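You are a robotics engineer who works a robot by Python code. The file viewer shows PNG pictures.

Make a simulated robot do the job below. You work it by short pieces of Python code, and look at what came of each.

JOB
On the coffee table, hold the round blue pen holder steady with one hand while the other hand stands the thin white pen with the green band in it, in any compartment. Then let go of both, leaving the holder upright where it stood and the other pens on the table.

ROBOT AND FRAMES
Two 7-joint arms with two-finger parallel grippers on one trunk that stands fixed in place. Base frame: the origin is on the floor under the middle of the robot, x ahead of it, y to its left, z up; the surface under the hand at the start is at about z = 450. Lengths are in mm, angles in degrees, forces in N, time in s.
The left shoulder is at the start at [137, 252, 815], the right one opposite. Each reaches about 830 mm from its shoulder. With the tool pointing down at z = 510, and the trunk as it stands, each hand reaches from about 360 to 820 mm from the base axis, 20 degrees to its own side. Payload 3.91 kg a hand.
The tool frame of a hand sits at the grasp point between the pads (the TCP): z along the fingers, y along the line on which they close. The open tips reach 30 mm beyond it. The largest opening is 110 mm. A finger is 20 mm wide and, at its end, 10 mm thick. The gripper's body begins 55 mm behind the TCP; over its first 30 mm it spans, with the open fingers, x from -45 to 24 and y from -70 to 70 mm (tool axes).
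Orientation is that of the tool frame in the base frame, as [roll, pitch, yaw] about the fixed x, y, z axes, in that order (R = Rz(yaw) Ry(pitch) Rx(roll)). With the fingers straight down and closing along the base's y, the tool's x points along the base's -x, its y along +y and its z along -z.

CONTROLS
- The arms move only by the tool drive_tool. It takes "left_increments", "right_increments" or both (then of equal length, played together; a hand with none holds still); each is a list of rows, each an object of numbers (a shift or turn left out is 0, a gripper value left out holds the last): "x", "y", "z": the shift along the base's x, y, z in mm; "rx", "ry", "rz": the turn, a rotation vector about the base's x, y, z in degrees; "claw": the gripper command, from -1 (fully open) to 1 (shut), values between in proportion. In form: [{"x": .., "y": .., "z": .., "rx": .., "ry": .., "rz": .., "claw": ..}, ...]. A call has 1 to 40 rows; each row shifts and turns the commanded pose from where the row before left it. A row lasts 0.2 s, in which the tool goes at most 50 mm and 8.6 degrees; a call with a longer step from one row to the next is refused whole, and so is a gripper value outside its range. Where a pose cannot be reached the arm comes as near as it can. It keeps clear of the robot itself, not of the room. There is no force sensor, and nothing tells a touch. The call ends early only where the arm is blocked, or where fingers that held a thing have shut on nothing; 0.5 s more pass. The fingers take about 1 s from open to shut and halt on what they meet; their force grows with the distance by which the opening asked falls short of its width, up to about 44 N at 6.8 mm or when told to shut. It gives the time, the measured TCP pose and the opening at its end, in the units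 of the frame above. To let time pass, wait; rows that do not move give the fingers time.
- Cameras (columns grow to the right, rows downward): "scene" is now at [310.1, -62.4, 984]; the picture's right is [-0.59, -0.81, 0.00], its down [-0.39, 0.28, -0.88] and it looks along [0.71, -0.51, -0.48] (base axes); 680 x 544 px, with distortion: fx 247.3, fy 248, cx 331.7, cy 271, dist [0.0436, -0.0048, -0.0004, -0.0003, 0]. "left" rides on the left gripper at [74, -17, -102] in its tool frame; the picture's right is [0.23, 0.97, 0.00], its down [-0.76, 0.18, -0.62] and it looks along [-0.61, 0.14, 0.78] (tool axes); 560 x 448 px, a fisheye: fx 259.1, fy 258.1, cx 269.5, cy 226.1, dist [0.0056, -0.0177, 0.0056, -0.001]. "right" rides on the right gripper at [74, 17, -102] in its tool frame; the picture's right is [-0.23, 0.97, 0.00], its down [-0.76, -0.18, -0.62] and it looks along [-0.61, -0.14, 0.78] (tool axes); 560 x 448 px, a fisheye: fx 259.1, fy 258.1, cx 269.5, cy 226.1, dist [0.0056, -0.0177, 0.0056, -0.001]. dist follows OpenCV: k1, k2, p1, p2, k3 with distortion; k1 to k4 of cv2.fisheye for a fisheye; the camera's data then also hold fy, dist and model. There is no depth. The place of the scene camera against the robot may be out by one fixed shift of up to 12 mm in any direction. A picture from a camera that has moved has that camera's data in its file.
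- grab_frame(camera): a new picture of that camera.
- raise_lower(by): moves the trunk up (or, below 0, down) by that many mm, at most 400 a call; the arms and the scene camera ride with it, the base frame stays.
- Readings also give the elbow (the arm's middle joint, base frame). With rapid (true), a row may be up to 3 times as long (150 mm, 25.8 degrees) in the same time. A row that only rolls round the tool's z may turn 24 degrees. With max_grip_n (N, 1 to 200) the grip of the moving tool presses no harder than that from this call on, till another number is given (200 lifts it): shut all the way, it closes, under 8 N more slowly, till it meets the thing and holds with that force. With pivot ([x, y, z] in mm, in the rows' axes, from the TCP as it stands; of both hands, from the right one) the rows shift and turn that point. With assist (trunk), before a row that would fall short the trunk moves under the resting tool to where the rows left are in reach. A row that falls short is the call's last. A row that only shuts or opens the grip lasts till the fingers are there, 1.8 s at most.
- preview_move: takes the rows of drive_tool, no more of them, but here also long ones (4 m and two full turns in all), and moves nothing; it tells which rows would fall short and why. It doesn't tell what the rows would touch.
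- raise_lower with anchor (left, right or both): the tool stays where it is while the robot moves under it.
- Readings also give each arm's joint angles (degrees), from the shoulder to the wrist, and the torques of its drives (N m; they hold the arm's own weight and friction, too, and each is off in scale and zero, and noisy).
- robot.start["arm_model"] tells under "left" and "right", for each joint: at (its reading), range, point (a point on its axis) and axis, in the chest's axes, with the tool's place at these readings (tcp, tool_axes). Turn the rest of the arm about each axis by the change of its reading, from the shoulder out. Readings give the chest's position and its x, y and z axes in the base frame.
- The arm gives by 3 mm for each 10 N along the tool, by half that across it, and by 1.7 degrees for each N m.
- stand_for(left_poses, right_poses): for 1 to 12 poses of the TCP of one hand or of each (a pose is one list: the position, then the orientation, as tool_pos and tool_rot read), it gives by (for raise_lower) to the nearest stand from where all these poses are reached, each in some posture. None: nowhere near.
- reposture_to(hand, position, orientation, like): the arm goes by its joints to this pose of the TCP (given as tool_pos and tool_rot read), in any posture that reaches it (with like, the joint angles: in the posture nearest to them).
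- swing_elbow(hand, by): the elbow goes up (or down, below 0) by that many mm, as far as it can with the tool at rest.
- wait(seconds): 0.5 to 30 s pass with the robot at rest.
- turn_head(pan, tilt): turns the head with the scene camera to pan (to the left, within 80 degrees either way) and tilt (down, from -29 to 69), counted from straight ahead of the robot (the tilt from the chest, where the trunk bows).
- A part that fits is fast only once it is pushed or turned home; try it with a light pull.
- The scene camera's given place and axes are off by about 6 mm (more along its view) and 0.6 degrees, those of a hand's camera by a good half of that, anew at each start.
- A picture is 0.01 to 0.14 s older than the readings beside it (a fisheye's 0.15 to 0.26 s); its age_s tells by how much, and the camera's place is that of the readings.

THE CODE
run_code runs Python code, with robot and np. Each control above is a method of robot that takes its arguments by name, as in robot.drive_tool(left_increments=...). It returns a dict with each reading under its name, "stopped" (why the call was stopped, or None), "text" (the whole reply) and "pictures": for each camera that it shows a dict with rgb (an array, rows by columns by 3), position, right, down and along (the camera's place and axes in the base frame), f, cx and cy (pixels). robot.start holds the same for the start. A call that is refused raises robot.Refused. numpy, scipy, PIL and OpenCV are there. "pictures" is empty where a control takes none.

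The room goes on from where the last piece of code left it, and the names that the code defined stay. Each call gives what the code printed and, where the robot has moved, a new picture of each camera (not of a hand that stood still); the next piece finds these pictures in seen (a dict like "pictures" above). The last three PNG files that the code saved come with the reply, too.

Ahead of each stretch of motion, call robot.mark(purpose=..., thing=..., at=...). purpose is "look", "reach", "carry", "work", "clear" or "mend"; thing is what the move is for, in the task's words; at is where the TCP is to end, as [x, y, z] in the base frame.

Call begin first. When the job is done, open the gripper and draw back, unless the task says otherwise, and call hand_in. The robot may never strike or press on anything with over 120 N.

Request:
begin()

```text
The code runs in /workdir/runs/start0.
clock: 0.0
left_tool_pos: [499.7, -10.8, 948.1]
left_tool_rot: [-180.0, -0.1, -179.9]
left_finger_gap: 110.0
left_joint angles: [167.0, 4.6, -73.8, 72.1, -63.2, 115.2, -101.9]
left_joint torques: [16.46, 3.36, 5.76, -2.33, 0.02, -0.07, -0.08]
left_elbow: [420.0, 248.7, 996.0]
right_tool_pos: [335.8, -472.0, 844.4]
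right_tool_rot: [179.9, 0.0, -179.9]
right_finger_gap: 110.2
right_joint angles: [81.0, 133.8, -20.1, 120.6, 131.3, -90.4, 9.4]
right_joint torques: [0.99, 9.58, 6.27, -4.98, -0.09, 0.01, 0.03]
right_elbow: [32.7, -500.1, 1014.9]
trunk travel left (down, up): [-86.0, 428.0]
chest position: [123.3, -0.4, 829.6]
chest axes: [[0.6995, 0.0001, -0.7147], [-0.0002, 1.0, 0.0], [0.7147, 0.0001, 0.6995]]
head pan, tilt: [-35.9, 28.8]
at 0 s; pictures: scene, right, left
```

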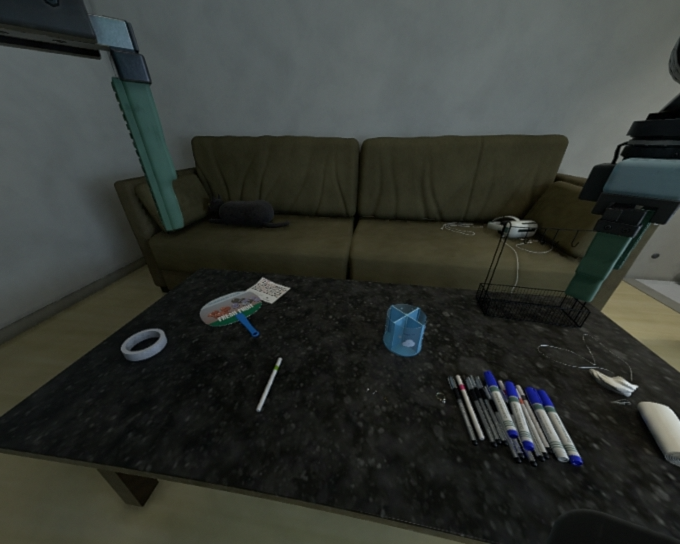

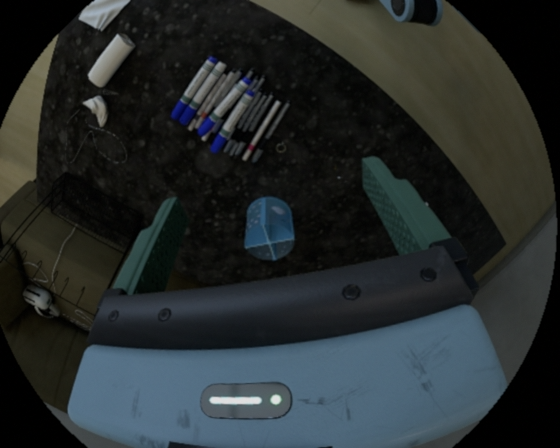

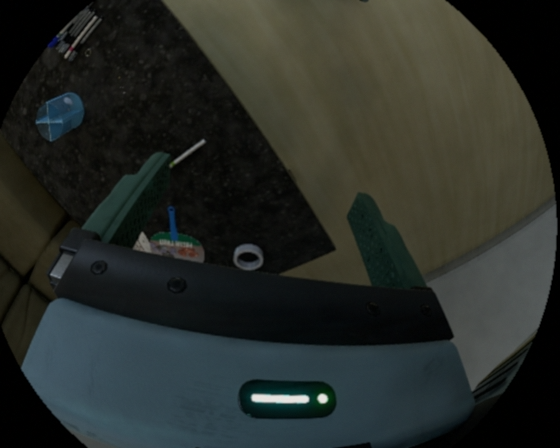

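```python
import cv2, os
from PIL import Image
S=robot.start
print(S.keys())
print(S['text'])
for k,v in S['pictures'].items():
    print(k,{a:b for a,b in v.items() if a!='rgb'})
print(S['arm_model'])
def crop(p,box,name,s=6,gain=1.0):
    im=Image.fromarray(np.clip(p['rgb'].astype(float)*gain,0,255).astype(np.uint8)).crop(box)
    im.resize((im.width*s,im.height*s),Image.BICUBIC).save(name)
P0=S['pictures']
crop(P0['scene'],(230,280,450,430),'a.png',5,1.5)
crop(P0['right'],(200,150,340,290),'b.png',6,1.5)
crop(P0['left'],(20,70,230,190),'c.png',5,1.5)
```

```text
dict_keys(['stopped', 'text', 'clock', 'left_tool_pos', 'left_tool_rot', 'left_finger_gap', 'left_joint angles', 'left_joint torques', 'left_elbow', 'right_tool_pos', 'right_tool_rot', 'right_finger_gap', 'right_joint angles', 'right_joint torques', 'right_elbow', 'trunk travel left (down, up)', 'chest position', 'chest axes', 'head pan, tilt', 'pictures', 'arm_model'])
clock: 0.0
left_tool_pos: [499.7, -10.8, 948.1]
left_tool_rot: [-180.0, -0.1, -179.9]
left_finger_gap: 110.0
left_joint angles: [167.0, 4.6, -73.8, 72.1, -63.2, 115.2, -101.9]
left_joint torques: [16.46, 3.36, 5.76, -2.33, 0.02, -0.07, -0.08]
left_elbow: [420.0, 248.7, 996.0]
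right_tool_pos: [335.8, -472.0, 844.4]
right_tool_rot: [179.9, 0.0, -179.9]
right_finger_gap: 110.2
right_joint angles: [81.0, 133.8, -20.1, 120.6, 131.3, -90.4, 9.4]
right_joint torques: [0.99, 9.58, 6.27, -4.98, -0.09, 0.01, 0.03]
right_elbow: [32.7, -500.1, 1014.9]
trunk travel left (down, up): [-86.0, 428.0]
chest position: [123.3, -0.4, 829.6]
chest axes: [[0.6995, 0.0001, -0.7147], [-0.0002, 1.0, 0.0], [0.7147, 0.0001, 0.6995]]
head pan, tilt: [-35.9, 28.8]
scene {'position': array([310.1, -62.4, 984. ]), 'right': array([-0.5859, -0.8104,  0.    ]), 'down': array([-0.3909,  0.2826, -0.876 ]), 'along': array([ 0.7098, -0.5132, -0.4824]), 'f': 247.3, 'cx': 331.7, 'cy': 271.0, 'fy': 248.0, 'dist': array([ 0.0436, -0.0048, -0.0004, -0.0003,  0.    ]), 'model': 'radial', 'age_s': 0.02}
right {'position': array([ 262.6, -455.2,  945.2]), 'right': array([0.2281, 0.9736, 0.0011]), 'down': array([ 0.7618, -0.1791,  0.6225]), 'along': array([ 0.6063, -0.1412, -0.7826]), 'f': 259.1, 'cx': 269.5, 'cy': 226.1, 'fy': 258.1, 'dist': array([ 0.0056, -0.0177,  0.0056, -0.001 ]), 'model': 'fisheye', 'age_s': 0.176}
left {'position': array([ 425.3,  -27.2, 1052.6]), 'right': array([-0.2256,  0.9743,  0.0015]), 'down': array([0.7616, 0.1754, 0.6238]), 'along': array([ 0.6074,  0.1419, -0.7816]), 'f': 259.1, 'cx': 269.5, 'cy': 226.1, 'fy': 258.1, 'dist': array([ 0.0056, -0.0177,  0.0056, -0.001 ]), 'model': 'fisheye', 'age_s': 0.234}
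{'left': {'at': [167.01, 4.62, -73.79, 72.06, -63.2, 115.16, -101.9], 'range': [[-66.0, 170.0], [-23.0, 147.0], [-147.0, 147.0], [2.0, 144.0], [-164.0, 164.0], [-115.0, 115.0], [-172.0, 172.0]], 'point': [[20.0, 182.0, 0.0], [20.0, 252.0, 0.0], [42.4, 260.0, 97.0], [86.9, 250.1, 327.4], [78.6, 174.2, 396.1], [42.4, -10.9, 486.1], [81.7, -10.9, 447.6]], 'axis': [[0.0, -1.0, 0.0], [-0.9744, 0.0, 0.2247], [-0.224, -0.0806, -0.9713], [0.9407, -0.2783, -0.1939], [0.1733, 0.8858, -0.4305], [0.6843, 0.2061, 0.6995], [-0.7148, -0.0003, 0.6994]], 'slides': [False, False, False, False, False, False, False], 'tcp': [178.2, -10.8, 353.2], 'tool_axes': [[-0.6994, 0.0002, -0.7148], [0.0, 1.0, 0.0003], [0.7148, 0.0003, -0.6994]]}, 'right': {'at': [81.01, 133.77, -20.09, 120.63, 131.25, -90.38, 9.39], 'range': [[-66.0, 170.0], [-23.0, 147.0], [-147.0, 147.0], [2.0, 144.0], [-164.0, 164.0], [-115.0, 115.0], [-172.0, 172.0]], 'point': [[20.0, -182.0, 0.0], [20.0, -252.0, 0.0], [-48.2, -324.1, 10.8], [-195.7, -499.4, 62.6], [-140.0, -505.7, 148.8], [3.2, -471.5, 297.1], [42.5, -471.5, 258.6]], 'axis': [[0.0, -1.0, 0.0], [-0.1563, 0.0, -0.9877], [-0.6833, -0.7221, 0.1081], [-0.6161, 0.6497, 0.4453], [0.6852, 0.1633, 0.7098], [0.1142, -0.9866, 0.1168], [0.7148, 0.0, -0.6994]], 'slides': [False, False, False, False, False, False, False], 'tcp': [139.0, -471.5, 164.2], 'tool_axes': [[-0.6994, -0.0001, -0.7148], [0.0, 1.0, -0.0001], [0.7148, 0.0, -0.6994]]}}
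at 0 s; pictures: a.png, b.png, c.png
```

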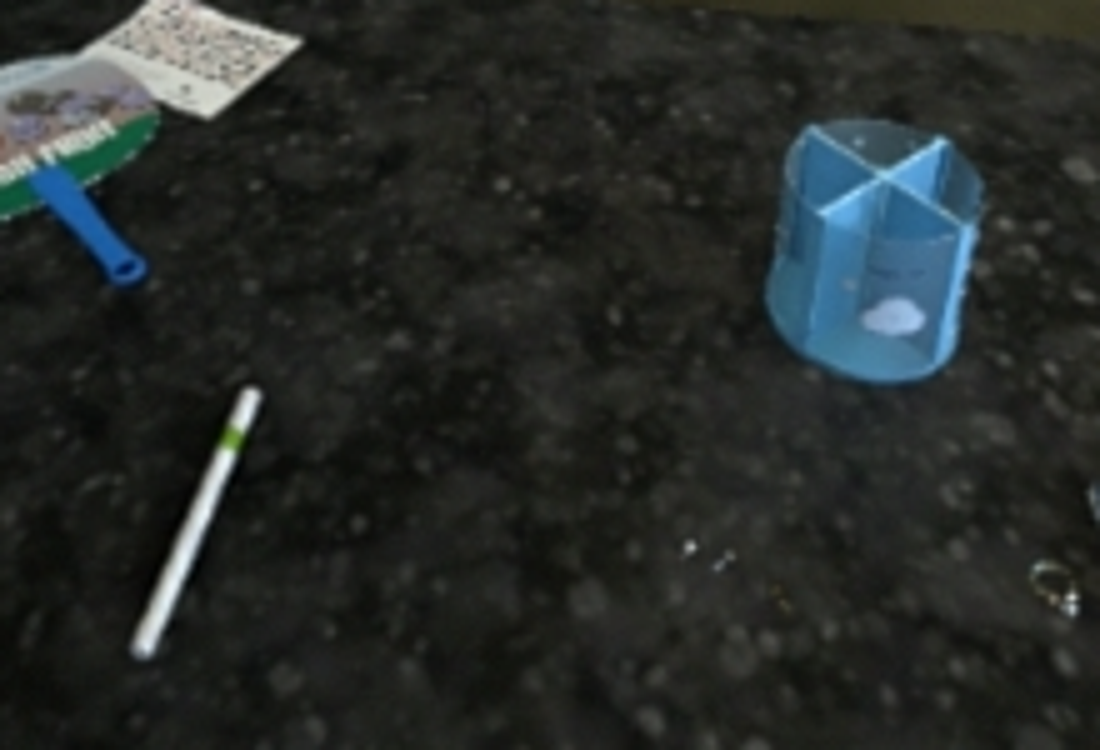

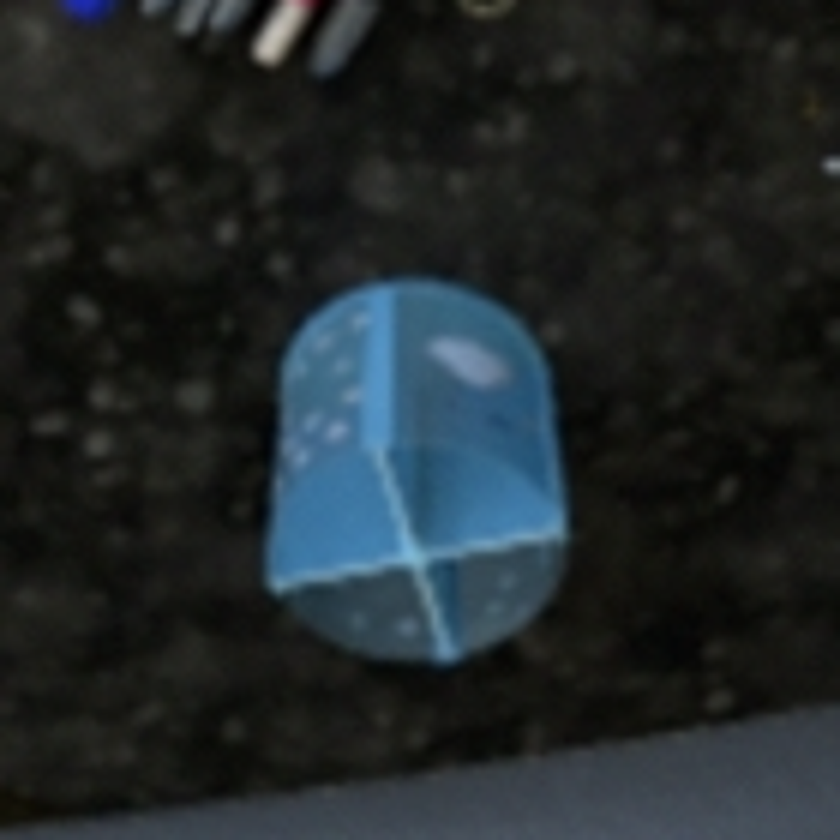

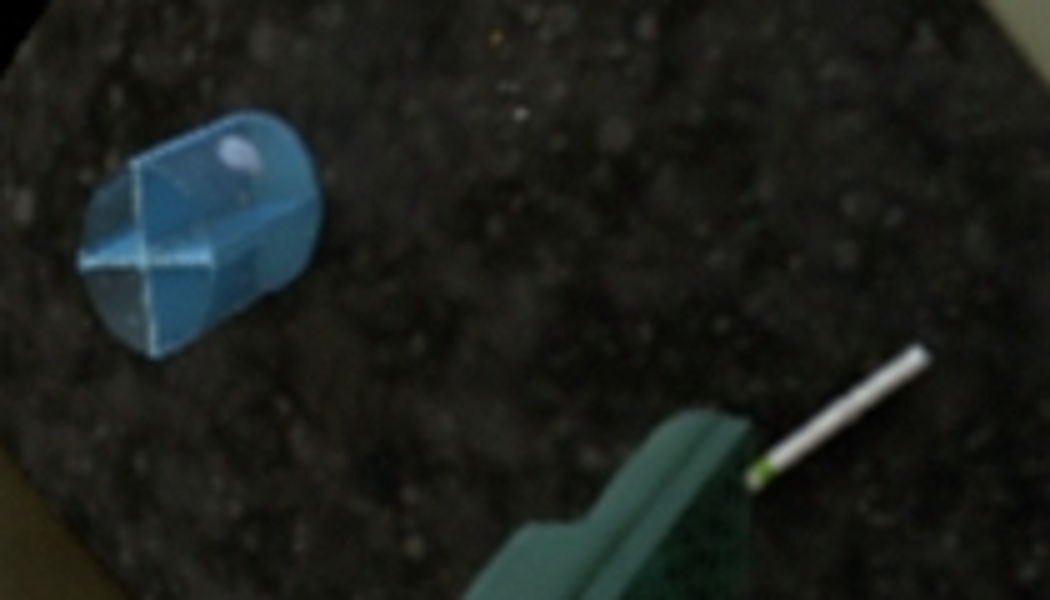

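```python
from scipy.spatial.transform import Rotation as Rot, Slerp
from scipy.optimize import least_squares
np.set_printoptions(precision=1,suppress=True)
def K(p): return np.array([[p['f'],0,p['cx']],[0,p['fy'],p['cy']],[0,0,1.]])
def Rc(p):
    R=np.stack([p['right'],p['down'],p['along']],1); u,s,v=np.linalg.svd(R); return u@v
def ray(p,uv):
    a=np.array(uv,float).reshape(1,1,2)
    if p['model']=='fisheye': n=cv2.fisheye.undistortPoints(a,K(p),np.array(p['dist']))
    else: n=cv2.undistortPoints(a,K(p),np.array(p['dist']))
    d=Rc(p)@np.array([*n.ravel(),1]); return np.array(p['position'],float),d/np.linalg.norm(d)
def proj(p,X):
    X=np.atleast_2d(np.array(X,float)); c=((X-p['position'])@Rc(p)).reshape(-1,1,3)
    if p['model']=='fisheye': u,_=cv2.fisheye.projectPoints(c,np.zeros(3),np.zeros(3),K(p),np.array(p['dist']))
    else: u,_=cv2.projectPoints(c,np.zeros(3),np.zeros(3),K(p),np.array(p['dist']))
    return u.reshape(-1,2)
def onz(p,uv,z):
    o,d=ray(p,uv); return o+d*(z-o[2])/d[2]
def tri(*obs):
    A=np.zeros((3,3));b=np.zeros(3);rs=[ray(p,uv) for p,uv in obs]
    for o,d in rs:
        M=np.eye(3)-np.outer(d,d);A+=M;b+=M@o
    X=np.linalg.solve(A,b)
    return X,[round(float(np.linalg.norm(np.cross(X-o,d))),1) for o,d in rs]
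def un(box,s): return lambda u,v:(box[0]+(u+.5)/s-.5,box[1]+(v+.5)/s-.5)
a=un((230,280),5);b=un((200,150),6);c=un((20,70),5)
sc,ri,le=P0['scene'],P0['right'],P0['left']
print('cross',tri((sc,a(882,175)),(ri,b(417,558)),(le,c(144,262))))
print('cross',tri((ri,b(417,558)),(le,c(144,262))))
print('e1',tri((sc,a(968,226)),(ri,b(374,445)),(le,c(136,163))))
print('e2',tri((sc,a(822,214)),(ri,b(562,532)),(le,c(213,261))))
print('e3',tri((sc,a(812,129)),(ri,b(449,657)),(le,c(154,356))))
print('e4',tri((sc,a(944,140)),(ri,b(272,586)),(le,c(81,265))))
print('pen near',tri((sc,a(141,657)),(le,c(926,351))))
print('pen green',tri((sc,a(233,439)),(le,c(765,470))))
for z in (445,450,455):
    print(z,onz(sc,a(141,657),z),onz(sc,a(253,389),z),onz(le,c(926,351),z))
for uv in [(0,447),(198,269),(500,291),(600,314),(679,385),(480,543),(345,510),(459,376),(477,443),(580,464),(532,389),(440,398),(478,305),(582,326),(144,347),(256,335)]:
    print(uv,onz(sc,uv,450))
```

```text
cross (array([ 615.3, -537.3,  555.1]), [8.0, 6.7, 3.2])
cross (array([ 611.1, -538.1,  554.3]), [3.3, 3.3])
e1 (array([ 563.2, -539. ,  555.4]), [7.9, 6.0, 2.6])
e2 (array([ 614.2, -486.8,  554.5]), [6.8, 5.6, 2.3])
e3 (array([ 666.3, -537.7,  554.8]), [7.1, 7.1, 3.1])
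e4 (array([ 616.2, -589.7,  555.5]), [7.0, 6.5, 3.0])
pen near (array([ 643.6, -123.6,  499. ]), [2.2, 2.2])
pen green (array([ 716.6, -196.4,  501.5]), [2.3, 2.3])
445 [ 679.9 -128.   445. ] [ 787.5 -232.4  445. ] [ 665.6 -135.4  445. ]
450 [ 676.4 -127.4  450. ] [ 783.  -230.9  450. ] [ 663.6 -134.5  450. ]
455 [ 673.  -126.8  455. ] [ 778.6 -229.3  455. ] [ 661.6 -133.6  455. ]
(0, 447) [904.4 284.3 450. ]
(198, 269) [1462.  -155.3  450. ]
(500, 291) [  588.  -1061.4   450. ]
(600, 314) [  339.2 -1175.6   450. ]
(679, 385) [ 166.2 -967.9  450. ]
(480, 543) [ 297.5 -322.7  450. ]
(345, 510) [ 439.4 -182.4  450. ]
(459, 376) [ 468.  -570.3  450. ]
(477, 443) [ 366.  -453.4  450. ]
(580, 464) [ 244.6 -571.3  450. ]
(532, 389) [ 352.  -676.2  450. ]
(440, 398) [ 460.9 -478.7  450. ]
(478, 305) [ 590.3 -904.6  450. ]
(582, 326) [  353.7 -1053.4   450. ]
(144, 347) [1046.5   60.   450. ]
(256, 335) [ 905.1 -209.2  450. ]
at 0 s; pictures: none, as the robot has not moved
```

```python
def Rtool(az,tilt,roll=0):
    # tool z: azimuth az, pitched down by tilt; roll 0: tool x (camera side) up
    a,t=np.radians([az,tilt])
    z=np.array([np.cos(a)*np.cos(t),np.sin(a)*np.cos(t),-np.sin(t)])
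    x=np.array([np.cos(a)*np.sin(t),np.sin(a)*np.sin(t),np.cos(t)])
    R=np.stack([x,np.cross(z,x),z],1)
    return R@Rot.from_euler('z',roll,degrees=True).as_matrix()
def rpy(R): return list(Rot.from_matrix(R).as_euler('xyz',degrees=True))
def pose(p,R): return [float(v) for v in list(p)+rpy(R)]
for p in [(600,-515,590),(585,-495,590),(580,-480,560),(570,-465,560),(560,-450,560),(550,-430,560),(540,-400,560)]:
    for t in (0,15,30):
        try:
            r=robot.stand_for(left_poses=[pose(p,Rtool(-60,t))])
            print(p,t,r['text'])
        except Exception as e: print(p,t,'ERR',e)
```

```text
code3:14: UserWarning: Gimbal lock detected. Setting third angle to zero since it is not possible to uniquely determine all angles.
  r=robot.stand_for(left_poses=[pose(p,Rtool(-60,t))])
(600, -515, 590) 0 by: None
(600, -515, 590) 15 by: None
(600, -515, 590) 30 by: None
(585, -495, 590) 0 by: None
(585, -495, 590) 15 by: None
(585, -495, 590) 30 by: None
(580, -480, 560) 0 by: None
(580, -480, 560) 15 by: None
(580, -480, 560) 30 by: None
(570, -465, 560) 0 by: None
(570, -465, 560) 15 by: None
(570, -465, 560) 30 by: None
(560, -450, 560) 0 by: None
(560, -450, 560) 15 by: None
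(560, -450, 560) 30 by: None
(550, -430, 560) 0 by: None
(550, -430, 560) 15 by: None
(550, -430, 560) 30 by: None
(540, -400, 560) 0 by: None
(540, -400, 560) 15 by: None
(540, -400, 560) 30 by: None
at 0 s; pictures: scene
```

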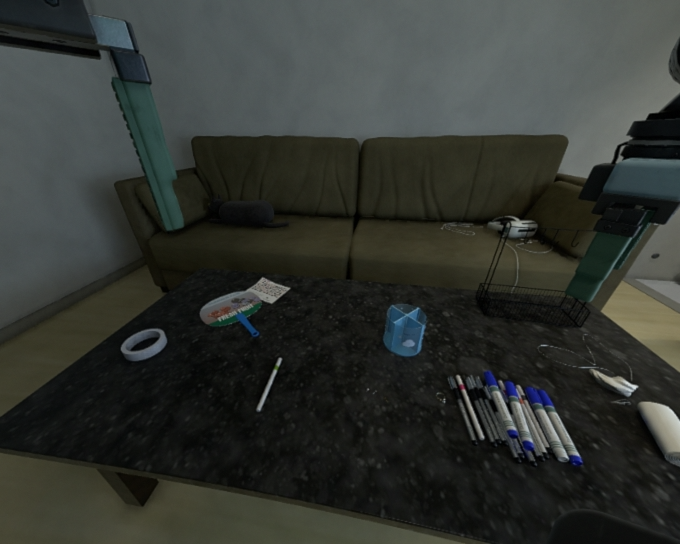

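```python
import warnings,time; warnings.filterwarnings('ignore')
t0=time.time()
r=robot.stand_for(left_poses=[pose((600,0,560),Rtool(-30,45))]); print(r['text'],r.keys())
for y in (-130,-200,-270,-330,-380,-430):
    for x in (550,650):
        out=[]
        for az,t in ((-55,20),(-55,45),(-80,20),(-55,89)):
            r=robot.stand_for(left_poses=[pose((x,y,520),Rtool(az,t))]); out.append(r['by'])
        print(x,y,out)
print(time.time()-t0)
```

```text
by: 0.0 dict_keys(['stopped', 'text', 'by', 'pictures'])
550 -130 [0.0, 0.0, 0.0, 0.0]
650 -130 [0.0, 0.0, 0.0, None]
550 -200 [0.0, 0.0, 0.0, None]
650 -200 [0.0, 0.0, 0.0, None]
550 -270 [0.0, 0.0, 0.0, None]
650 -270 [0.0, None, None, None]
550 -330 [None, None, None, None]
650 -330 [None, None, None, None]
550 -380 [None, None, None, None]
650 -380 [None, None, None, None]
550 -430 [None, None, None, None]
650 -430 [None, None, None, None]
5.371952533721924
at 0 s; pictures: scene
```

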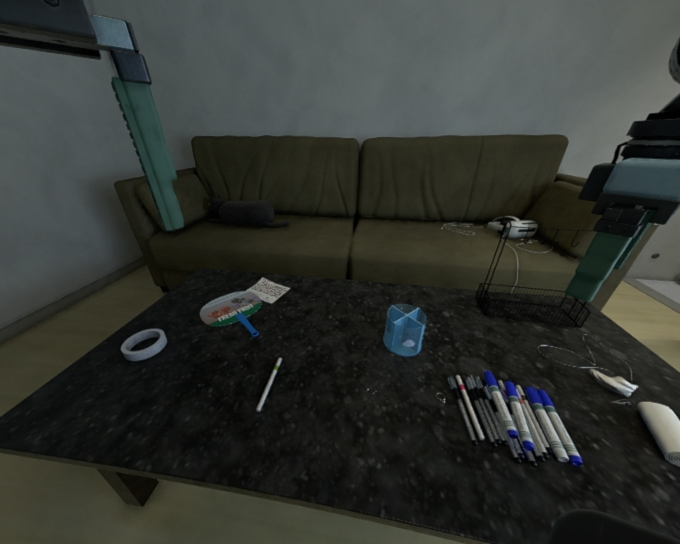

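```python
AM=S['arm_model']
CH=[np.array(S['chest position']),np.array(S['chest axes']).T]
def fk(h,q,full=False):
    m=AM[h];R=np.eye(3);t=np.zeros(3);pts=[]
    for i in range(7):
        p=np.array(m['point'][i]);ax=np.array(m['axis'][i]);ax=ax/np.linalg.norm(ax)
        pts.append(R@p+t)
        Ri=cv2.Rodrigues(ax*np.radians(q[i]-m['at'][i]))[0]
        t=R@(p-Ri@p)+t;R=R@Ri
    P=CH[0]+CH[1]@(R@np.array(m['tcp'])+t);RR=CH[1]@R@np.array(m['tool_axes']).T
    if full: return P,RR,[CH[0]+CH[1]@p for p in pts]
    return P,RR
for h in ('left','right'): print(fk(h,AM[h]['at'],True))
from scipy.optimize import minimize
rng=np.random.default_rng(0)
lo,hi=np.array(AM['left']['range']).T
best=min((minimize(lambda q:fk('left',q)[0][1],rng.uniform(lo,hi),bounds=list(zip(lo,hi))) for _ in range(6)),key=lambda r:r.fun)
print('min y of left TCP',best.fun,best.x,fk('left',best.x)[0])
def rows_to(p0,R0,p1,R1,n):
    d=(np.array(p1)-p0)/n; w=Rot.from_matrix(R1@R0.T).as_rotvec(degrees=True)/n
    return [dict(x=d[0],y=d[1],z=d[2],rx=w[0],ry=w[1],rz=w[2]) for _ in range(n)]
def cur(r,h): return np.array(r[h+'_tool_pos']),Rot.from_euler('xyz',r[h+'_tool_rot'],degrees=True).as_matrix()
pl,Rl=cur(S,'left')
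print(robot.preview_move(left_increments=rows_to(pl,Rl,(590,-480,590),Rtool(-75,10,180),20))['text'])
for uv in [(367.4,389.2),(374.4,391.6),(385.6,399.2)]: print(onz(sc,uv,450))
```

```text
(array([500.4, -11.1, 949.3]), array([[-1.,  0.,  0.],
       [ 0.,  1.,  0.],
       [-0.,  0., -1.]]), [array([137.3, 181.6, 815.3]), array([137.2, 251.6, 815.3]), array([222.2, 259.6, 867.1]), array([418. , 249.7, 996.5]), array([ 461.3,  173.8, 1050.5]), array([ 500.4,  -11.2, 1139.3]), array([ 500.4,  -11.2, 1084.3])])
(array([ 338. , -471.9,  845.1]), array([[-1., -0.,  0.],
       [-0.,  1.,  0.],
       [-0., -0., -1.]]), [array([ 137.3, -182.4,  815.3]), array([ 137.3, -252.4,  815.3]), array([  97.4, -324.5,  871.6]), array([  31.2, -499.8, 1013.3]), array([ 131.8, -506.1, 1033.7]), array([ 338. , -471.9, 1035.1]), array([ 337.9, -471.9,  980.1])])
min y of left TCP -404.7984303304346 [-45.4 -23.  -90.   72.6   0.1  -5.6  36.4] [-157.3 -404.8  820.3]
left hand would fall short: row 1, 2, 3, 4, 5, 6, 7, 8, 9, 10, 11, 12, 13, 14, 15, 16, 17, 18, 19, 20 (row 1: the arm would meet the robot's body; short by 25.0 mm and 4.0 degrees; no clear posture reaches the last pose from here; with assist the robot looks for a place from which the rows are in reach)
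[ 573.3 -357.9  450. ]
[ 559.1 -367.   450. ]
[ 530.7 -374.5  450. ]
at 0 s; pictures: scene
```

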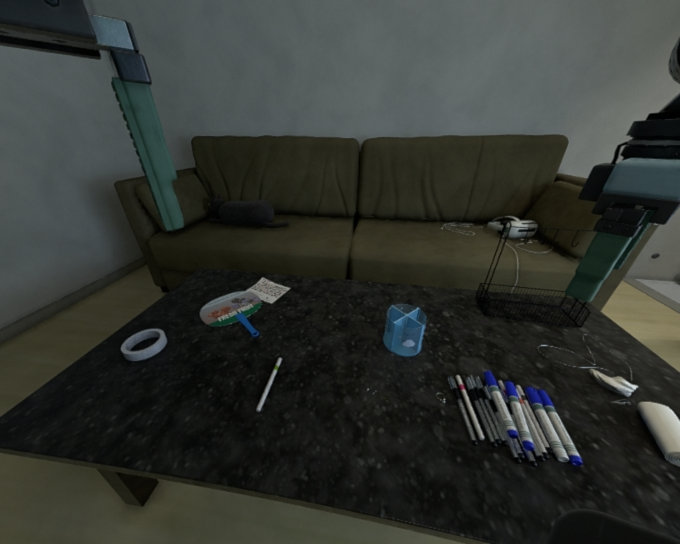

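```python
def ik(h,p,R,q0,w=0.02):
    lo,hi=np.array(AM[h]['range']).T; q0=np.clip(q0,lo+2.1,hi-2.1)
    def f(q):
        P,RR=fk(h,q)
        return np.r_[P-p,200*cv2.Rodrigues(RR@R.T)[0].ravel(),w*(q-q0)]
    r=least_squares(f,q0,bounds=(lo+2,hi-2),max_nfev=60)
    return r.x,float(np.linalg.norm(r.fun[:6]))
def show(h,p,R,seeds):
    for s in seeds:
        q,e=ik(h,np.array(p,float),R,np.array(s,float)); print('   ',q,round(e,1),'elbow',fk(h,q,True)[2][3])
seeds=[[80,20,-40,60,a,b,0] for a in (-80,80) for b in (-40,40)]
G=np.array([688,-148,455.])
for roll in (0,180):
    R=Rtool(-44,58,roll); print('L pick',roll); show('left',G-29*R[:,2],R,seeds)
    R=Rtool(-62,32,roll); print('L ins',roll); show('left',np.array([600,-215,580])-29*R[:,2],R,seeds)
for roll,t in ((0,25),(180,45)):
    R=Rtool(0,t,roll); print('R pick',roll); show('right',(603,-538,510),R,seeds)
    R=Rtool(40,t,roll); print('R hold',roll); show('right',(592,-252,510),R,seeds)
```

```text
L pick 0
    [ 114.7   -5.5  -89.2   56.6 -122.1   51.2   24.9] 0.0 elbow [444.3 190.1 698.5]
    [ 106.    -6.8  -72.9   56.6 -134.8   58.6   17.7] 0.0 elbow [425.9 183.6 661.3]
    [ 138.   -17.8 -145.    48.5  148.9  -22.3  170. ] 30.4 elbow [449.6 133.4 803.8]
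    [ 73.5 -21.  -36.5  70.2 162.   64.6   5.3] 77.4 elbow [300.9 115.7 557.6]
L ins 0
    [ 102.2    2.6  -71.5   89.6 -141.9   48.    19.9] 0.0 elbow [421.2 238.3 639.6]
    [  93.3   -1.4  -60.7   89.6 -144.9   54.3    9. ] 0.0 elbow [392.7 217.5 602.5]
    [ 158.8  -14.6 -139.8   89.6  162.    20.5  154. ] 0.1 elbow [437.8 148.9 919.1]
    [ 158.8  -14.6 -139.8   89.6  162.    20.6  154. ] 0.1 elbow [437.8 148.8 919.1]
L pick 180
    [ 87.5 -21.  -31.1  56.6  10.3 -70.3  -6.4] 0.0 elbow [360.1 117.9 605.2]
    [ 87.5 -21.  -31.1  56.6  10.3 -70.3  -6.4] 0.0 elbow [360.2 118.  605.3]
    [102.8  -8.  -66.7  56.6  40.2 -61.1  14.7] 0.0 elbow [417.4 178.  648.6]
    [110.5  -5.8 -81.5  56.6  51.9 -54.9  21.7] 0.0 elbow [436.3 188.4 680.3]
L ins 180
    [ 75.9 -16.1 -38.5  89.6  24.  -66.5 -15.2] 0.0 elbow [316.4 141.4 555.6]
    [ 93.   -1.5 -60.4  89.6  34.9 -54.5   8.7] 0.0 elbow [391.5 216.6 601.3]
    [ 92.   -2.1 -59.1  89.6  34.5 -55.2   7.4] 0.0 elbow [387.8 213.5 597.5]
    [101.2   2.3 -70.3  89.6  37.9 -48.7  18.7] 0.0 elbow [418.4 236.5 635.3]
R pick 0
    [  33.    53.5    7.6   97.6 -129.9   23.     4.1] 0.0 elbow [ 123.7 -522.4  618.9]
    [  36.1   43.3   15.2   97.6 -125.7   31.9  -10.7] 0.0 elbow [ 126.6 -486.4  577.1]
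    [ 41.7  78.  -24.5  97.6 162.   12.5  96.6] 0.0 elbow [ 159.1 -575.3  732.1]
    [ 41.7  78.  -24.5  97.6 162.   12.5  96.6] 0.0 elbow [ 159.1 -575.3  732.1]
R hold 0
    [  62.2   60.9  -41.3  111.9 -121.4   16.9   -3.2] 0.0 elbow [ 210.1 -533.7  650.3]
    [  53.    53.5  -26.8  111.9 -115.4   25.5  -15.8] 0.0 elbow [ 190.6 -511.9  611.6]
    [ 44.8  22.3   3.2 111.9  61.7 -56.5 140.8] 0.1 elbow [ 163.1 -380.4  507.7]
    [ 99.4  68.6 -88.4 111.9 162.    7.9  85.8] 0.1 elbow [ 258.2 -551.4  727.9]
R pick 180
    [ 55.6  25.   28.9  97.   36.7 -75.9 -23.2] 0.0 elbow [ 214.4 -406.2  528.9]
    [ 72.5  81.9 -49.9  97.   56.4 -26.2  30.9] 0.0 elbow [ 186.1 -578.7  762.1]
    [ 43.1  62.5  -1.1  97.   55.6 -45.1   9.5] 0.0 elbow [ 160.4 -547.4  660.2]
    [ 60.1  79.7 -34.8  97.   57.2 -28.9  27.1] 0.1 elbow [ 180.3 -576.8  747.7]
R hold 180
    [ 56.8  39.9 -15.3 113.8  53.4 -64.8 -12.6] 0.0 elbow [ 216.4 -459.7  565.4]
    [  54.    19.8    1.1  113.8 -134.9   81.3  152.7] 0.1 elbow [ 212.3 -365.6  510. ]
    [ 68.3  55.7 -36.8 113.8  57.4 -49.3   0.1] 0.0 elbow [ 237.5 -517.2  637.7]
    [ 82.1  62.5 -55.9 113.8  57.8 -40.3   8.1] 0.0 elbow [ 255.4 -536.2  684.1]
at 0 s; pictures: none, as the robot has not moved
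```

```python
def avg(cam,n=6):
    fs=[robot.grab_frame(camera=cam)['pictures'][cam] for _ in range(n)]
    p=dict(fs[-1]);p['rgb']=np.mean([f['rgb'] for f in fs],0);return p
A0={k:avg(k) for k in ('scene','left','right')}
crop(A0['scene'],(340,280,680,480),'a.png',4,1.7)
crop(A0['right'],(60,20,380,280),'b.png',4,1.7)
crop(A0['left'],(20,0,360,290),'c.png',4,1.7)
for k in A0: print(A0[k]['position'],A0[k]['along']*1000)
```

```text
[310.1 -62.4 984. ] [ 709.8 -513.2 -482.4]
[ 425.3  -27.2 1052.6] [ 607.4  141.9 -781.6]
[ 262.6 -455.2  945.2] [ 606.3 -141.2 -782.6]
at 0 s; pictures: a.png, b.png, c.png
```

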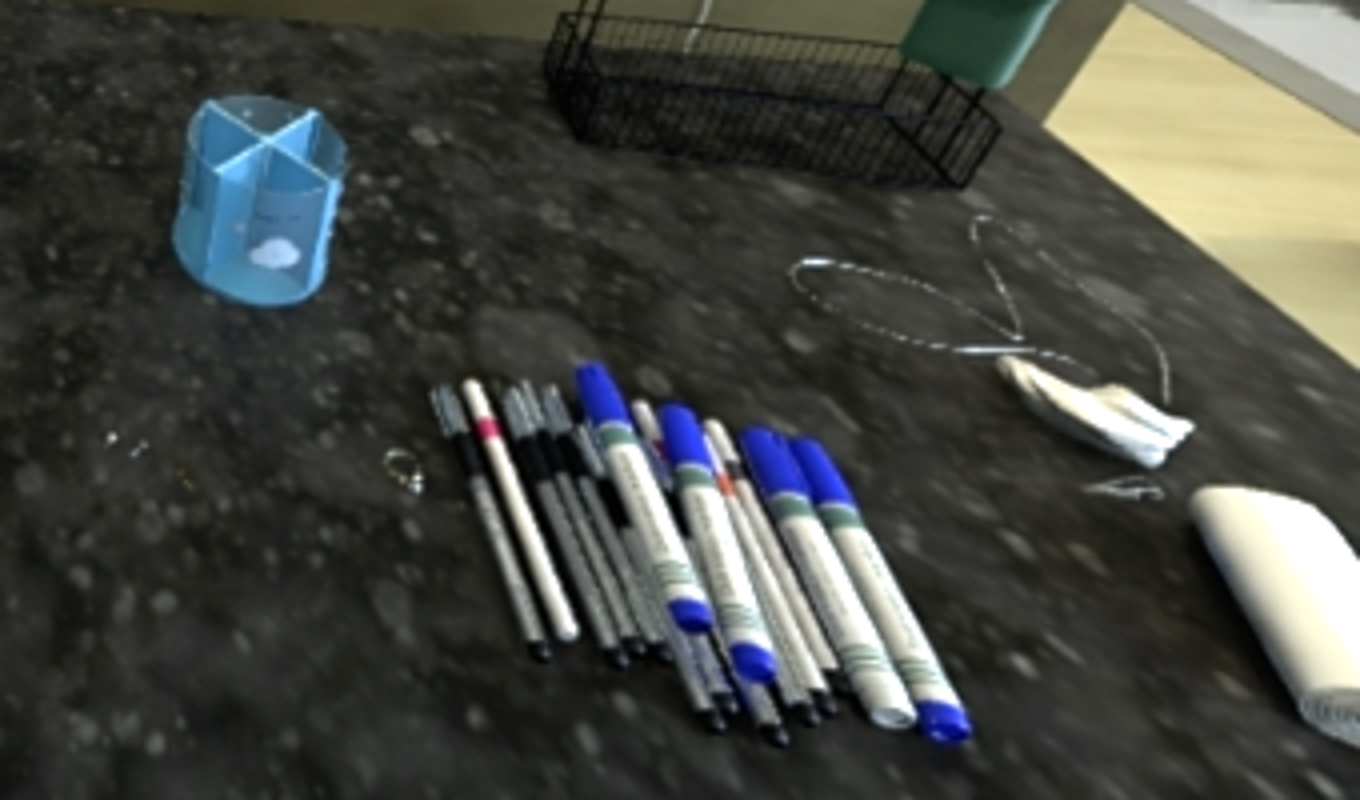

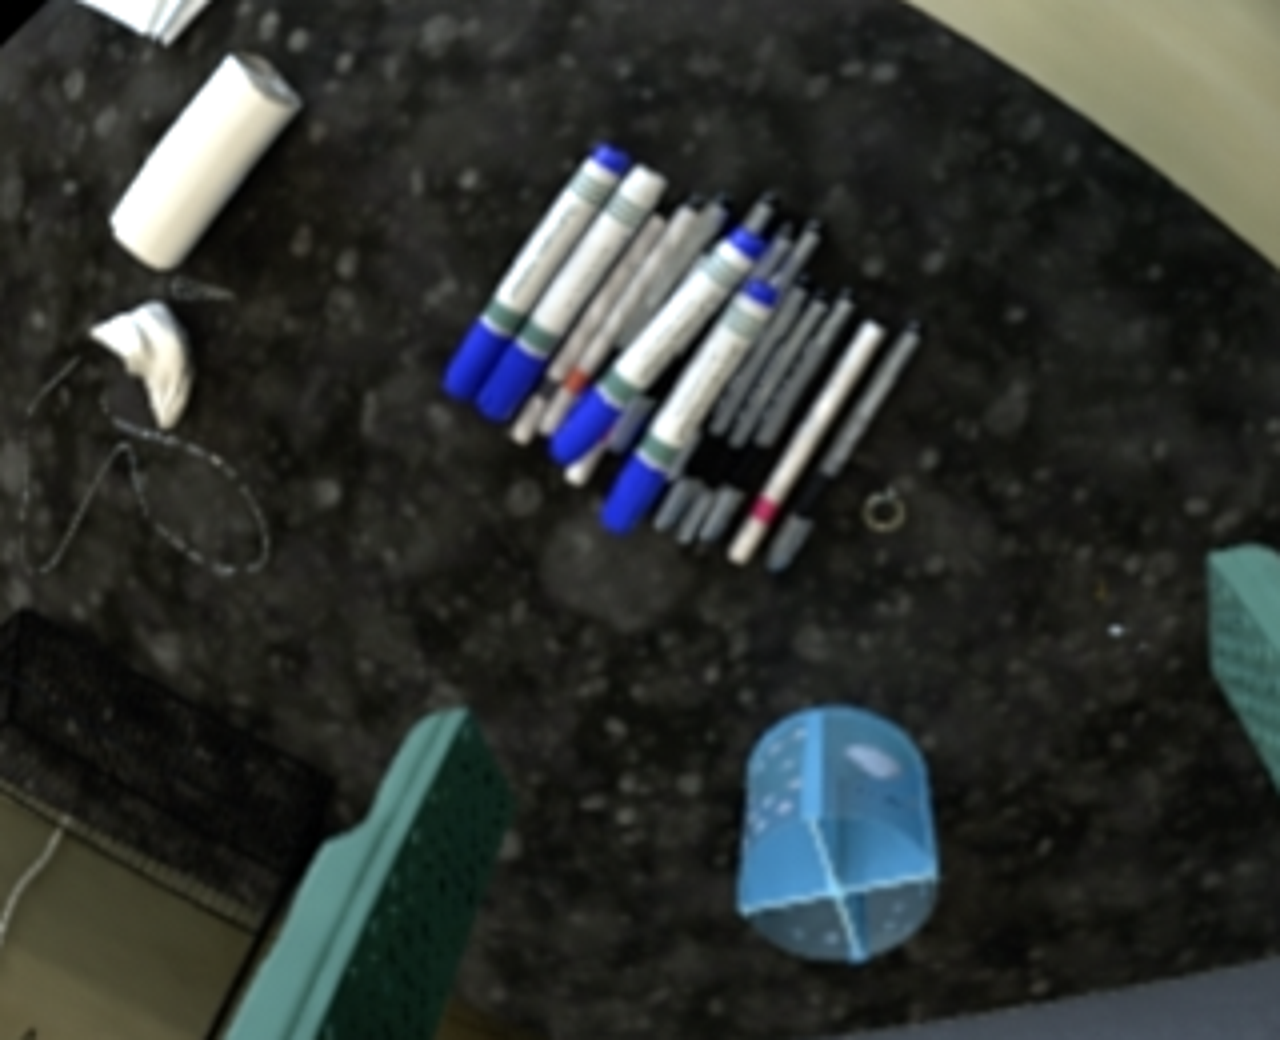

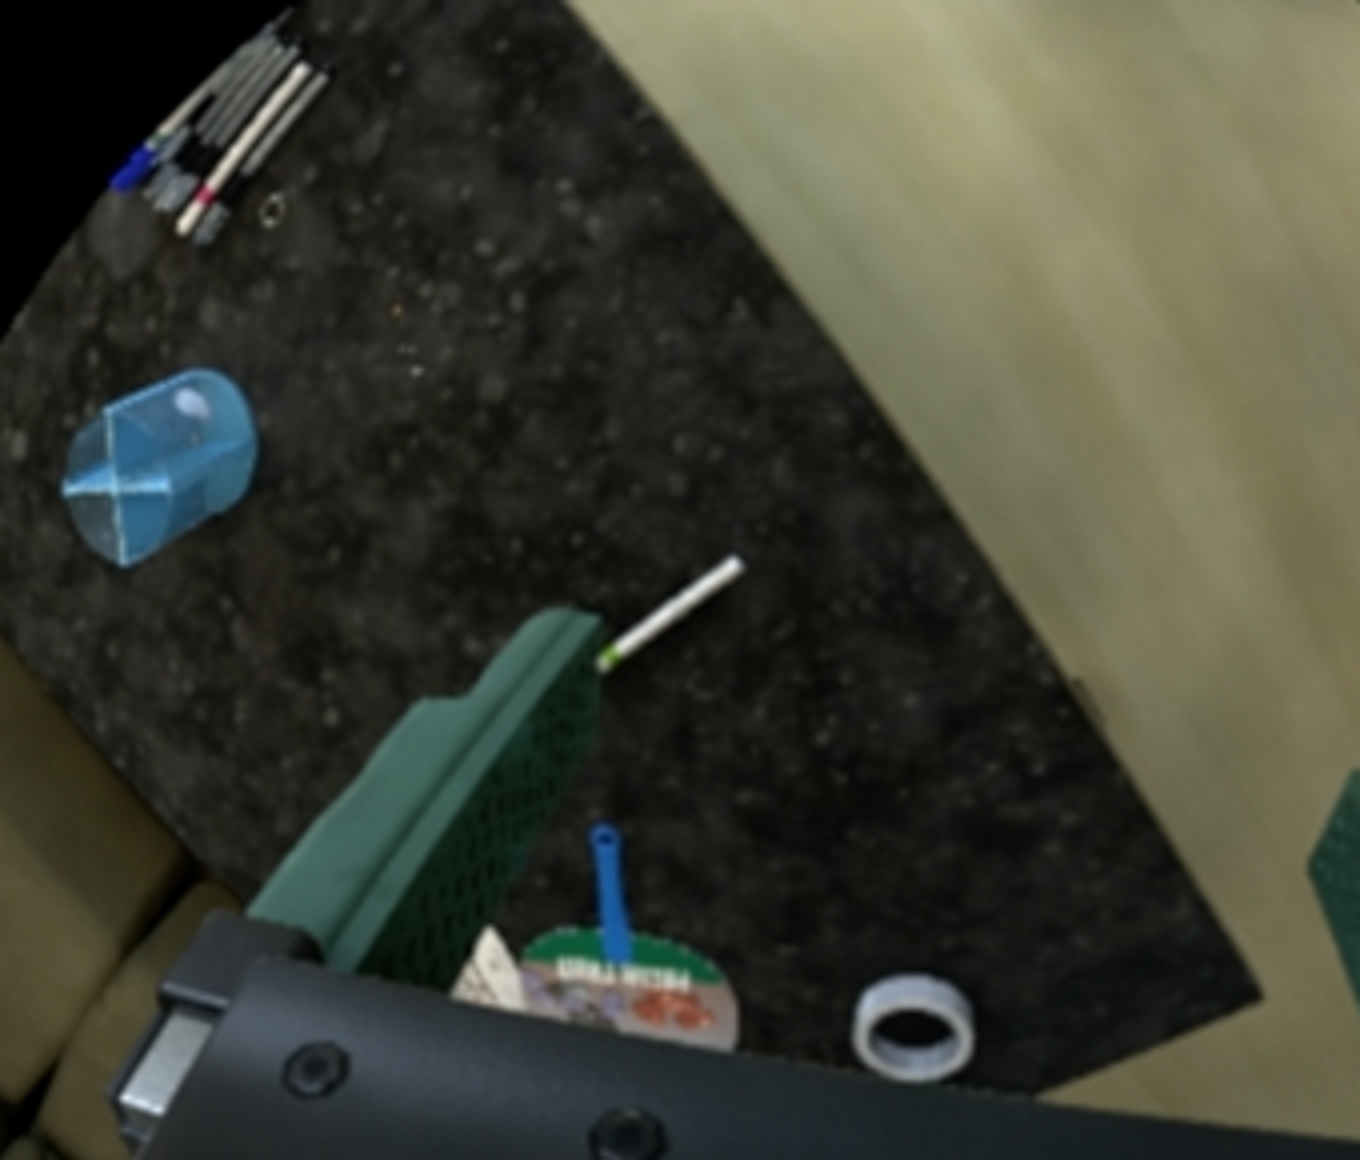

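```python
a2=un((340,280),4);b2=un((60,20),4);c2=un((20,0),4)
# name: (height above table or None, {cam: uv})
PT={'ring':(1.5,dict(scene=a2(402,467),right=b2(884,511),left=c2(272,211))),
'pink':(5,dict(scene=a2(486,429),right=b2(765,510),left=c2(205,196))),
'pinkA':(5,dict(scene=a2(569,635),right=b2(873,327),left=c2(303,66))),
'pinkB':(5,dict(scene=a2(470,383),right=b2(738,558),left=c2(183,232))),
'stud':(2,dict(scene=a2(112,438),right=b2(1117,630),left=c2(417,371))),
'gold':(2,dict(scene=a2(187,483),right=b2(1101,591),left=c2(397,310))),
'orange':(None,dict(scene=a2(724,486),right=b2(575,381))),
'penA':(5,dict(scene=a(142,652),left=c(923,353))),
'green':(5,dict(scene=a(233,439),left=c(765,470))),
'hole':(3,dict(scene=a(127,268),left=c2(605,837))),
'spot':(0,dict(scene=a2(652,380),right=b2(524,495))),
}
HO={'scene':[a(882,175),a(968,226),a(822,214),a(812,129),a(944,140)],
'right':[b(417,558),b(374,445),b(564,532),b(449,659),b(270,586)],
'left':[c(144,262),c(136,161),c(214,261),c(154,357),c(80,265)]}
def adj(p,d):
    q=dict(p);R=Rot.from_rotvec(d[3:],degrees=True).as_matrix()@Rc(p)
    q['position']=p['position']+d[:3];q['right'],q['down'],q['along']=R.T;return q
def hpts(h):
    x,y,z,r,th=h
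    return np.array([[x,y,z]]+[[x+r*np.cos(np.radians(th+k)),y+r*np.sin(np.radians(th+k)),z] for k in (180,90,0,-90)])
cams=['scene','right','left']
def f(v):
    C={k:adj(P0[k],v[6*i:6*i+6]) for i,k in enumerate(cams)}
    res=[v[:3]/8,v[3:6]/.5,v[6:9]/3,v[9:12]/.3,v[12:15]/3,v[15:18]/.3,[(v[18]-450)/6]]
    for k in cams: res.append((proj(C[k],hpts(v[19:24]))-HO[k]).ravel()/.5)
    for i,(n,(h,o)) in enumerate(PT.items()):
        X=v[24+3*i:27+3*i]
        if h is not None: res.append([(X[2]-v[18]-h)/1.])
        for k,uv in o.items(): res.append((proj(C[k],X)[0]-uv)/.5)
    return np.concatenate(res)
v0=np.r_[np.zeros(18),450,613,-538,555,51,0,np.concatenate([onz(sc,o['scene'],452) for h,o in PT.values()])]
r=least_squares(f,v0);v=r.x
sd=np.sqrt(np.diag(np.linalg.inv(r.jac.T@r.jac)))
np.set_printoptions(precision=2)
print(r.cost,v[:18].reshape(3,6),'\ntable',v[18],sd[18],'holder',v[19:24],sd[19:24])
for i,n in enumerate(PT): print(n,v[24+3*i:27+3*i])
C0={k:adj(A0[k],v[6*i:6*i+6]) for i,k in enumerate(cams)}
print('penA',onz(C0['scene'],a(141,657),v[18]+5),'penB',onz(C0['scene'],a(253,389),v[18]+5))
def overlay(p,box,name,curves,s=6,gain=1.5):
    im=Image.fromarray(np.clip(p['rgb'].astype(float)*gain,0,255).astype(np.uint8)).crop(box)
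    im=np.array(im.resize((im.width*s,im.height*s),Image.BICUBIC))
    for X in curves:
        for u in (proj(p,X)-box[:2]+.5)*s-.5: cv2.circle(im,(int(round(u[0])),int(round(u[1]))),1,(255,0,0),-1)
    Image.fromarray(im).save(name)
def circ(x,y,z,r,n=60):
    t=np.linspace(0,2*np.pi,n,endpoint=False);return np.stack([x+r*np.cos(t),y+r*np.sin(t),z+0*t],1)
h=v[19:24];cv=[circ(h[0],h[1],h[2],h[3]),circ(h[0],h[1],v[18],h[3])]
overlay(C0['scene'],(370,290,440,370),'a.png',cv,10);overlay(C0['right'],(230,185,310,270),'b.png',cv,10)
```

```text
65.05378338334295 [[ -0.47  -2.32 -10.06   0.06   0.1   -0.26]
 [ -0.39  -0.33   3.23   0.37  -0.36   0.05]
 [  0.45   0.66  -2.04   0.41  -0.18   0.05]] 
table 450.88742958711674 4.586077810827313 holder [ 616.07 -536.09  550.99   52.09    0.92] [3.76 3.8  4.   0.59 0.49]
ring [ 455.99 -473.8   452.89]
pink [ 440.44 -531.65  456.42]
pinkA [ 359.91 -458.51  456.5 ]
pinkB [ 462.82 -552.29  456.45]
stud [ 561.29 -357.21  450.07]
gold [ 522.42 -369.01  453.22]
orange [ 348.85 -601.37  459.32]
penA [ 664.76 -129.73  455.96]
green [ 742.84 -207.25  455.89]
hole [ 894.12 -210.02  453.97]
spot [ 401.57 -650.6   451.03]
penA [ 663.42 -128.76  455.89] penB [ 765.98 -229.39  455.89]
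at 0 s; pictures: a.png, b.png
```

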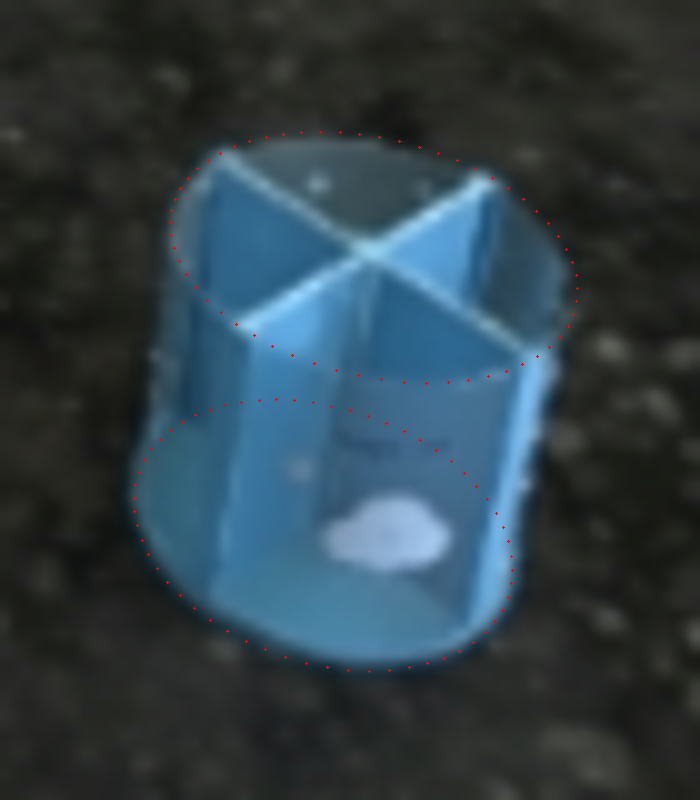

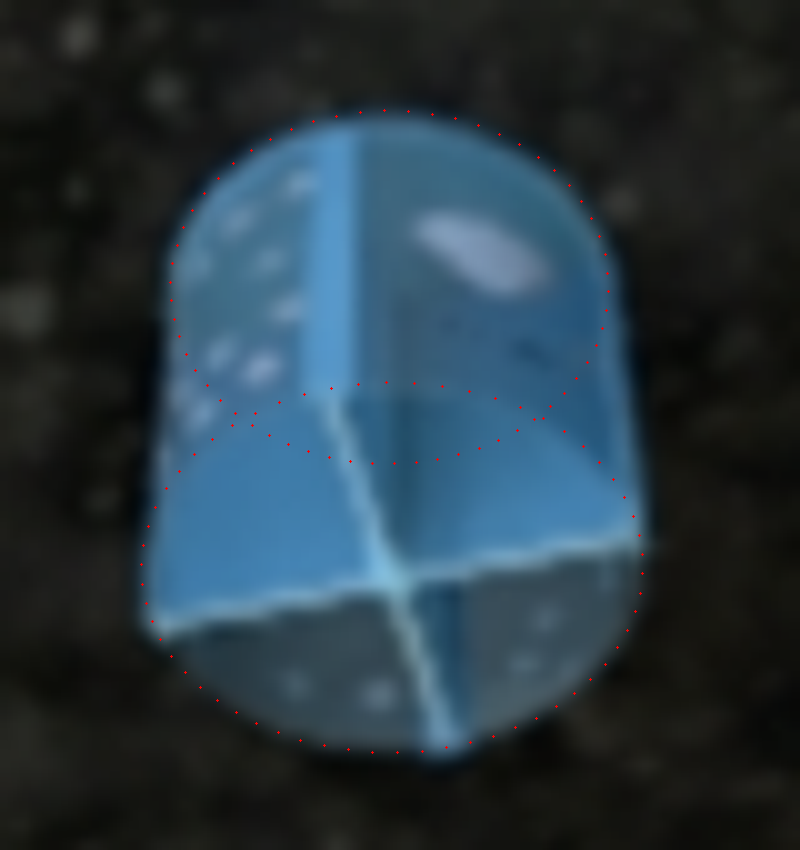

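```python
from scipy.special import comb
def bez(pts,s):
    pts=np.array(pts,float);n=len(pts)-1
    return sum(comb(n,i)*s**i*(1-s)**(n-i)*pts[i] for i in range(n+1))
def prof(n,k=2):
    w=np.array([min(1,(i+1)/(k+1),(n-i)/(k+1)) for i in range(n)]);return np.r_[0,np.cumsum(w)/w.sum()].clip(0,1)
def to_rows(poses,claw=None):
    rows=[]
    for i,((p0,R0),(p1,R1)) in enumerate(zip(poses[:-1],poses[1:])):
        d=p1-p0;w=Rot.from_matrix(R1@R0.T).as_rotvec(degrees=True)
        r=dict(zip(('x','y','z','rx','ry','rz'),map(float,np.r_[d,w])))
        if claw is not None and claw[i] is not None: r['claw']=float(claw[i])
        rows.append(r)
    return rows
def path(pts,R0,R1,n,k=2):
    sl=Slerp([0,1],Rot.from_matrix([R0,R1]))
    return [(bez(pts,s),sl(s).as_matrix()) for s in prof(n,k)]
def lim(rows): return max(np.linalg.norm([r['x'],r['y'],r['z']]) for r in rows),max(np.linalg.norm([r['rx'],r['ry'],r['rz']]) for r in rows)
def claw_for(gap): return 1-2*gap/110
def hd(az): return np.array([np.cos(np.radians(az)),np.sin(np.radians(az)),0])
UP=np.array([0,0,1.])
H=np.array([616,-536,451.])
RR=Rtool(40,38,180); gR=H-15*hd(40)+74*UP; preR=gR-100*RR[:,2]
RL=Rtool(-44.5,62,180); G=np.array([663.4,-128.8,456])+22*hd(-44.5); gL=G-30*RL[:,2]; preL=gL+60*UP-15*hd(-44.5)
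pl,Rl=cur(S,'left');pr,Rr=cur(S,'right')
n=16
L1=to_rows(path([pl,pl+[90,0,-110],preL+[-10,10,120],preL],Rl,RL,n),[None]*6+[claw_for(40)]*(n-6))
R1=to_rows(path([pr,preR-70*RR[:,2],preR],Rr,RR,n))
print(lim(L1),lim(R1),preL,preR)
print(robot.preview_move(left_increments=L1,right_increments=R1)['text'])
# rest of plan, coarse
W=np.array([590,-230,451.]);wR=gR+W-H
RI=Rtool(-80,28,0); tipI=W+29*hd(46)+123*UP; iL=tipI-30*RI[:,2]
Lp=[(preL,RL),(gL,RL),(gL+100*UP,RL),(gL+[-20,0,180],Rtool(-55,50,240)),(gL+[-40,-20,220],Rtool(-68,40,300)),(iL+125*UP,RI),(iL,RI)]
Rp=[(preR,RR),(gR,RR),(gR+30*UP,RR),((gR+wR)/2+30*UP,RR),(wR+30*UP,RR),(wR,RR),(wR,RR)]
print(robot.preview_move(left_increments=L1+to_rows(Lp),right_increments=R1+to_rows(Rp))['text'])
Lp2=[(preL,RL),(gL,RL),(gL+100*UP,RL),(gL+[-20,0,180],Rtool(-55,50,120)),(gL+[-40,-20,220],Rtool(-68,40,60)),(iL+125*UP,RI),(iL,RI)]
r=robot.preview_move(left_increments=L1+to_rows(Lp2),right_increments=R1+to_rows(Rp));print(r['text'],r.keys())
```

```text
(np.float64(35.250099467199824), np.float64(3.737792846423304)) (np.float64(40.70347308289437), np.float64(4.618474287768464)) [ 658.35 -123.83  542.49] [ 544.14 -596.29  586.57]
every row is in reach
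left hand would fall short: row 19, 20, 21, 22 (row 19: joint 7 at its end (1 is at the shoulder); short by 45.0 mm and 38.0 degrees; another posture of the arm reaches the last pose; with assist the robot looks for a place from which the rows are in reach)
every row is in reach dict_keys(['stopped', 'text', 'every row is in reach', 'pictures'])
at 0 s; pictures: scene
```

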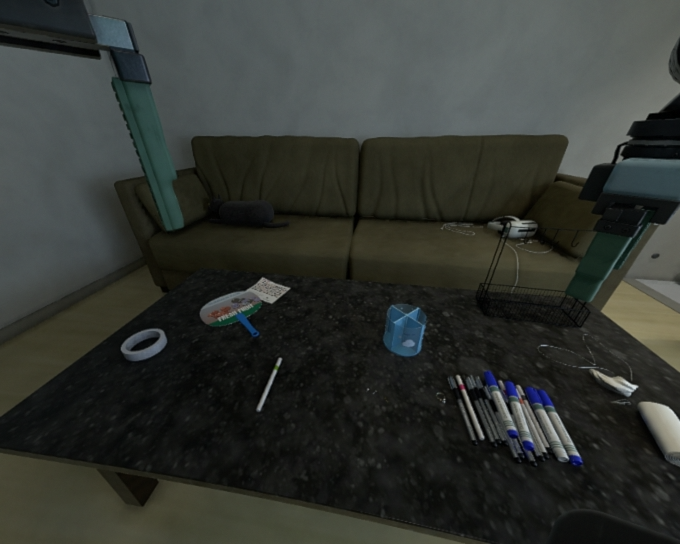

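```python
robot.mark(purpose="reach",thing="round blue pen holder (right hand) and thin white pen with the green band (left hand)",at=[float(x) for x in preR])
r1=robot.drive_tool(left_increments=L1,right_increments=R1)
print(r1['text'])
A1={k:avg(k) for k in ('scene','left','right')}
crop(A1['right'],(60,20,500,320),'a.png',3,1.5)
crop(A1['left'],(120,60,420,300),'b.png',4,1.7)
```

```text
clock: 3.6
left_tool_pos: [659.7, -124.3, 542.5]
left_tool_rot: [179.7, 27.9, 135.5]
left_finger_gap: 40.3
left_joint angles: [127.3, -1.4, -96.3, 68.0, -110.0, 56.6, -148.9]
left_joint torques: [20.42, -0.98, 7.27, 0.68, -0.2, -0.44, -0.08]
left_elbow: [463.9, 215.1, 762.1]
right_tool_pos: [546.2, -597.3, 587.8]
right_tool_rot: [179.6, 51.9, -140.3]
right_finger_gap: 110.2
right_joint angles: [93.2, 91.1, -68.2, 76.2, 152.7, -51.3, -85.7]
right_joint torques: [6.85, 13.02, 8.18, -0.84, 0.59, 0.14, 0.0]
right_elbow: [160.4, -586.2, 807.6]
left joints allow a turn about the tool's z of: [20.0, -350.0]
right joints allow a turn about the tool's z of: [250.0, -80.0]
trunk travel left (down, up): [-86.0, 428.0]
chest position: [123.5, -1.2, 826.6]
chest axes: [[0.6979, 0.0, -0.7162], [0.0, 1.0, 0.0], [0.7162, 0.0, 0.6979]]
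head pan, tilt: [-35.9, 28.8]
at 4 s; pictures: scene, right, left, a.png, b.png
```

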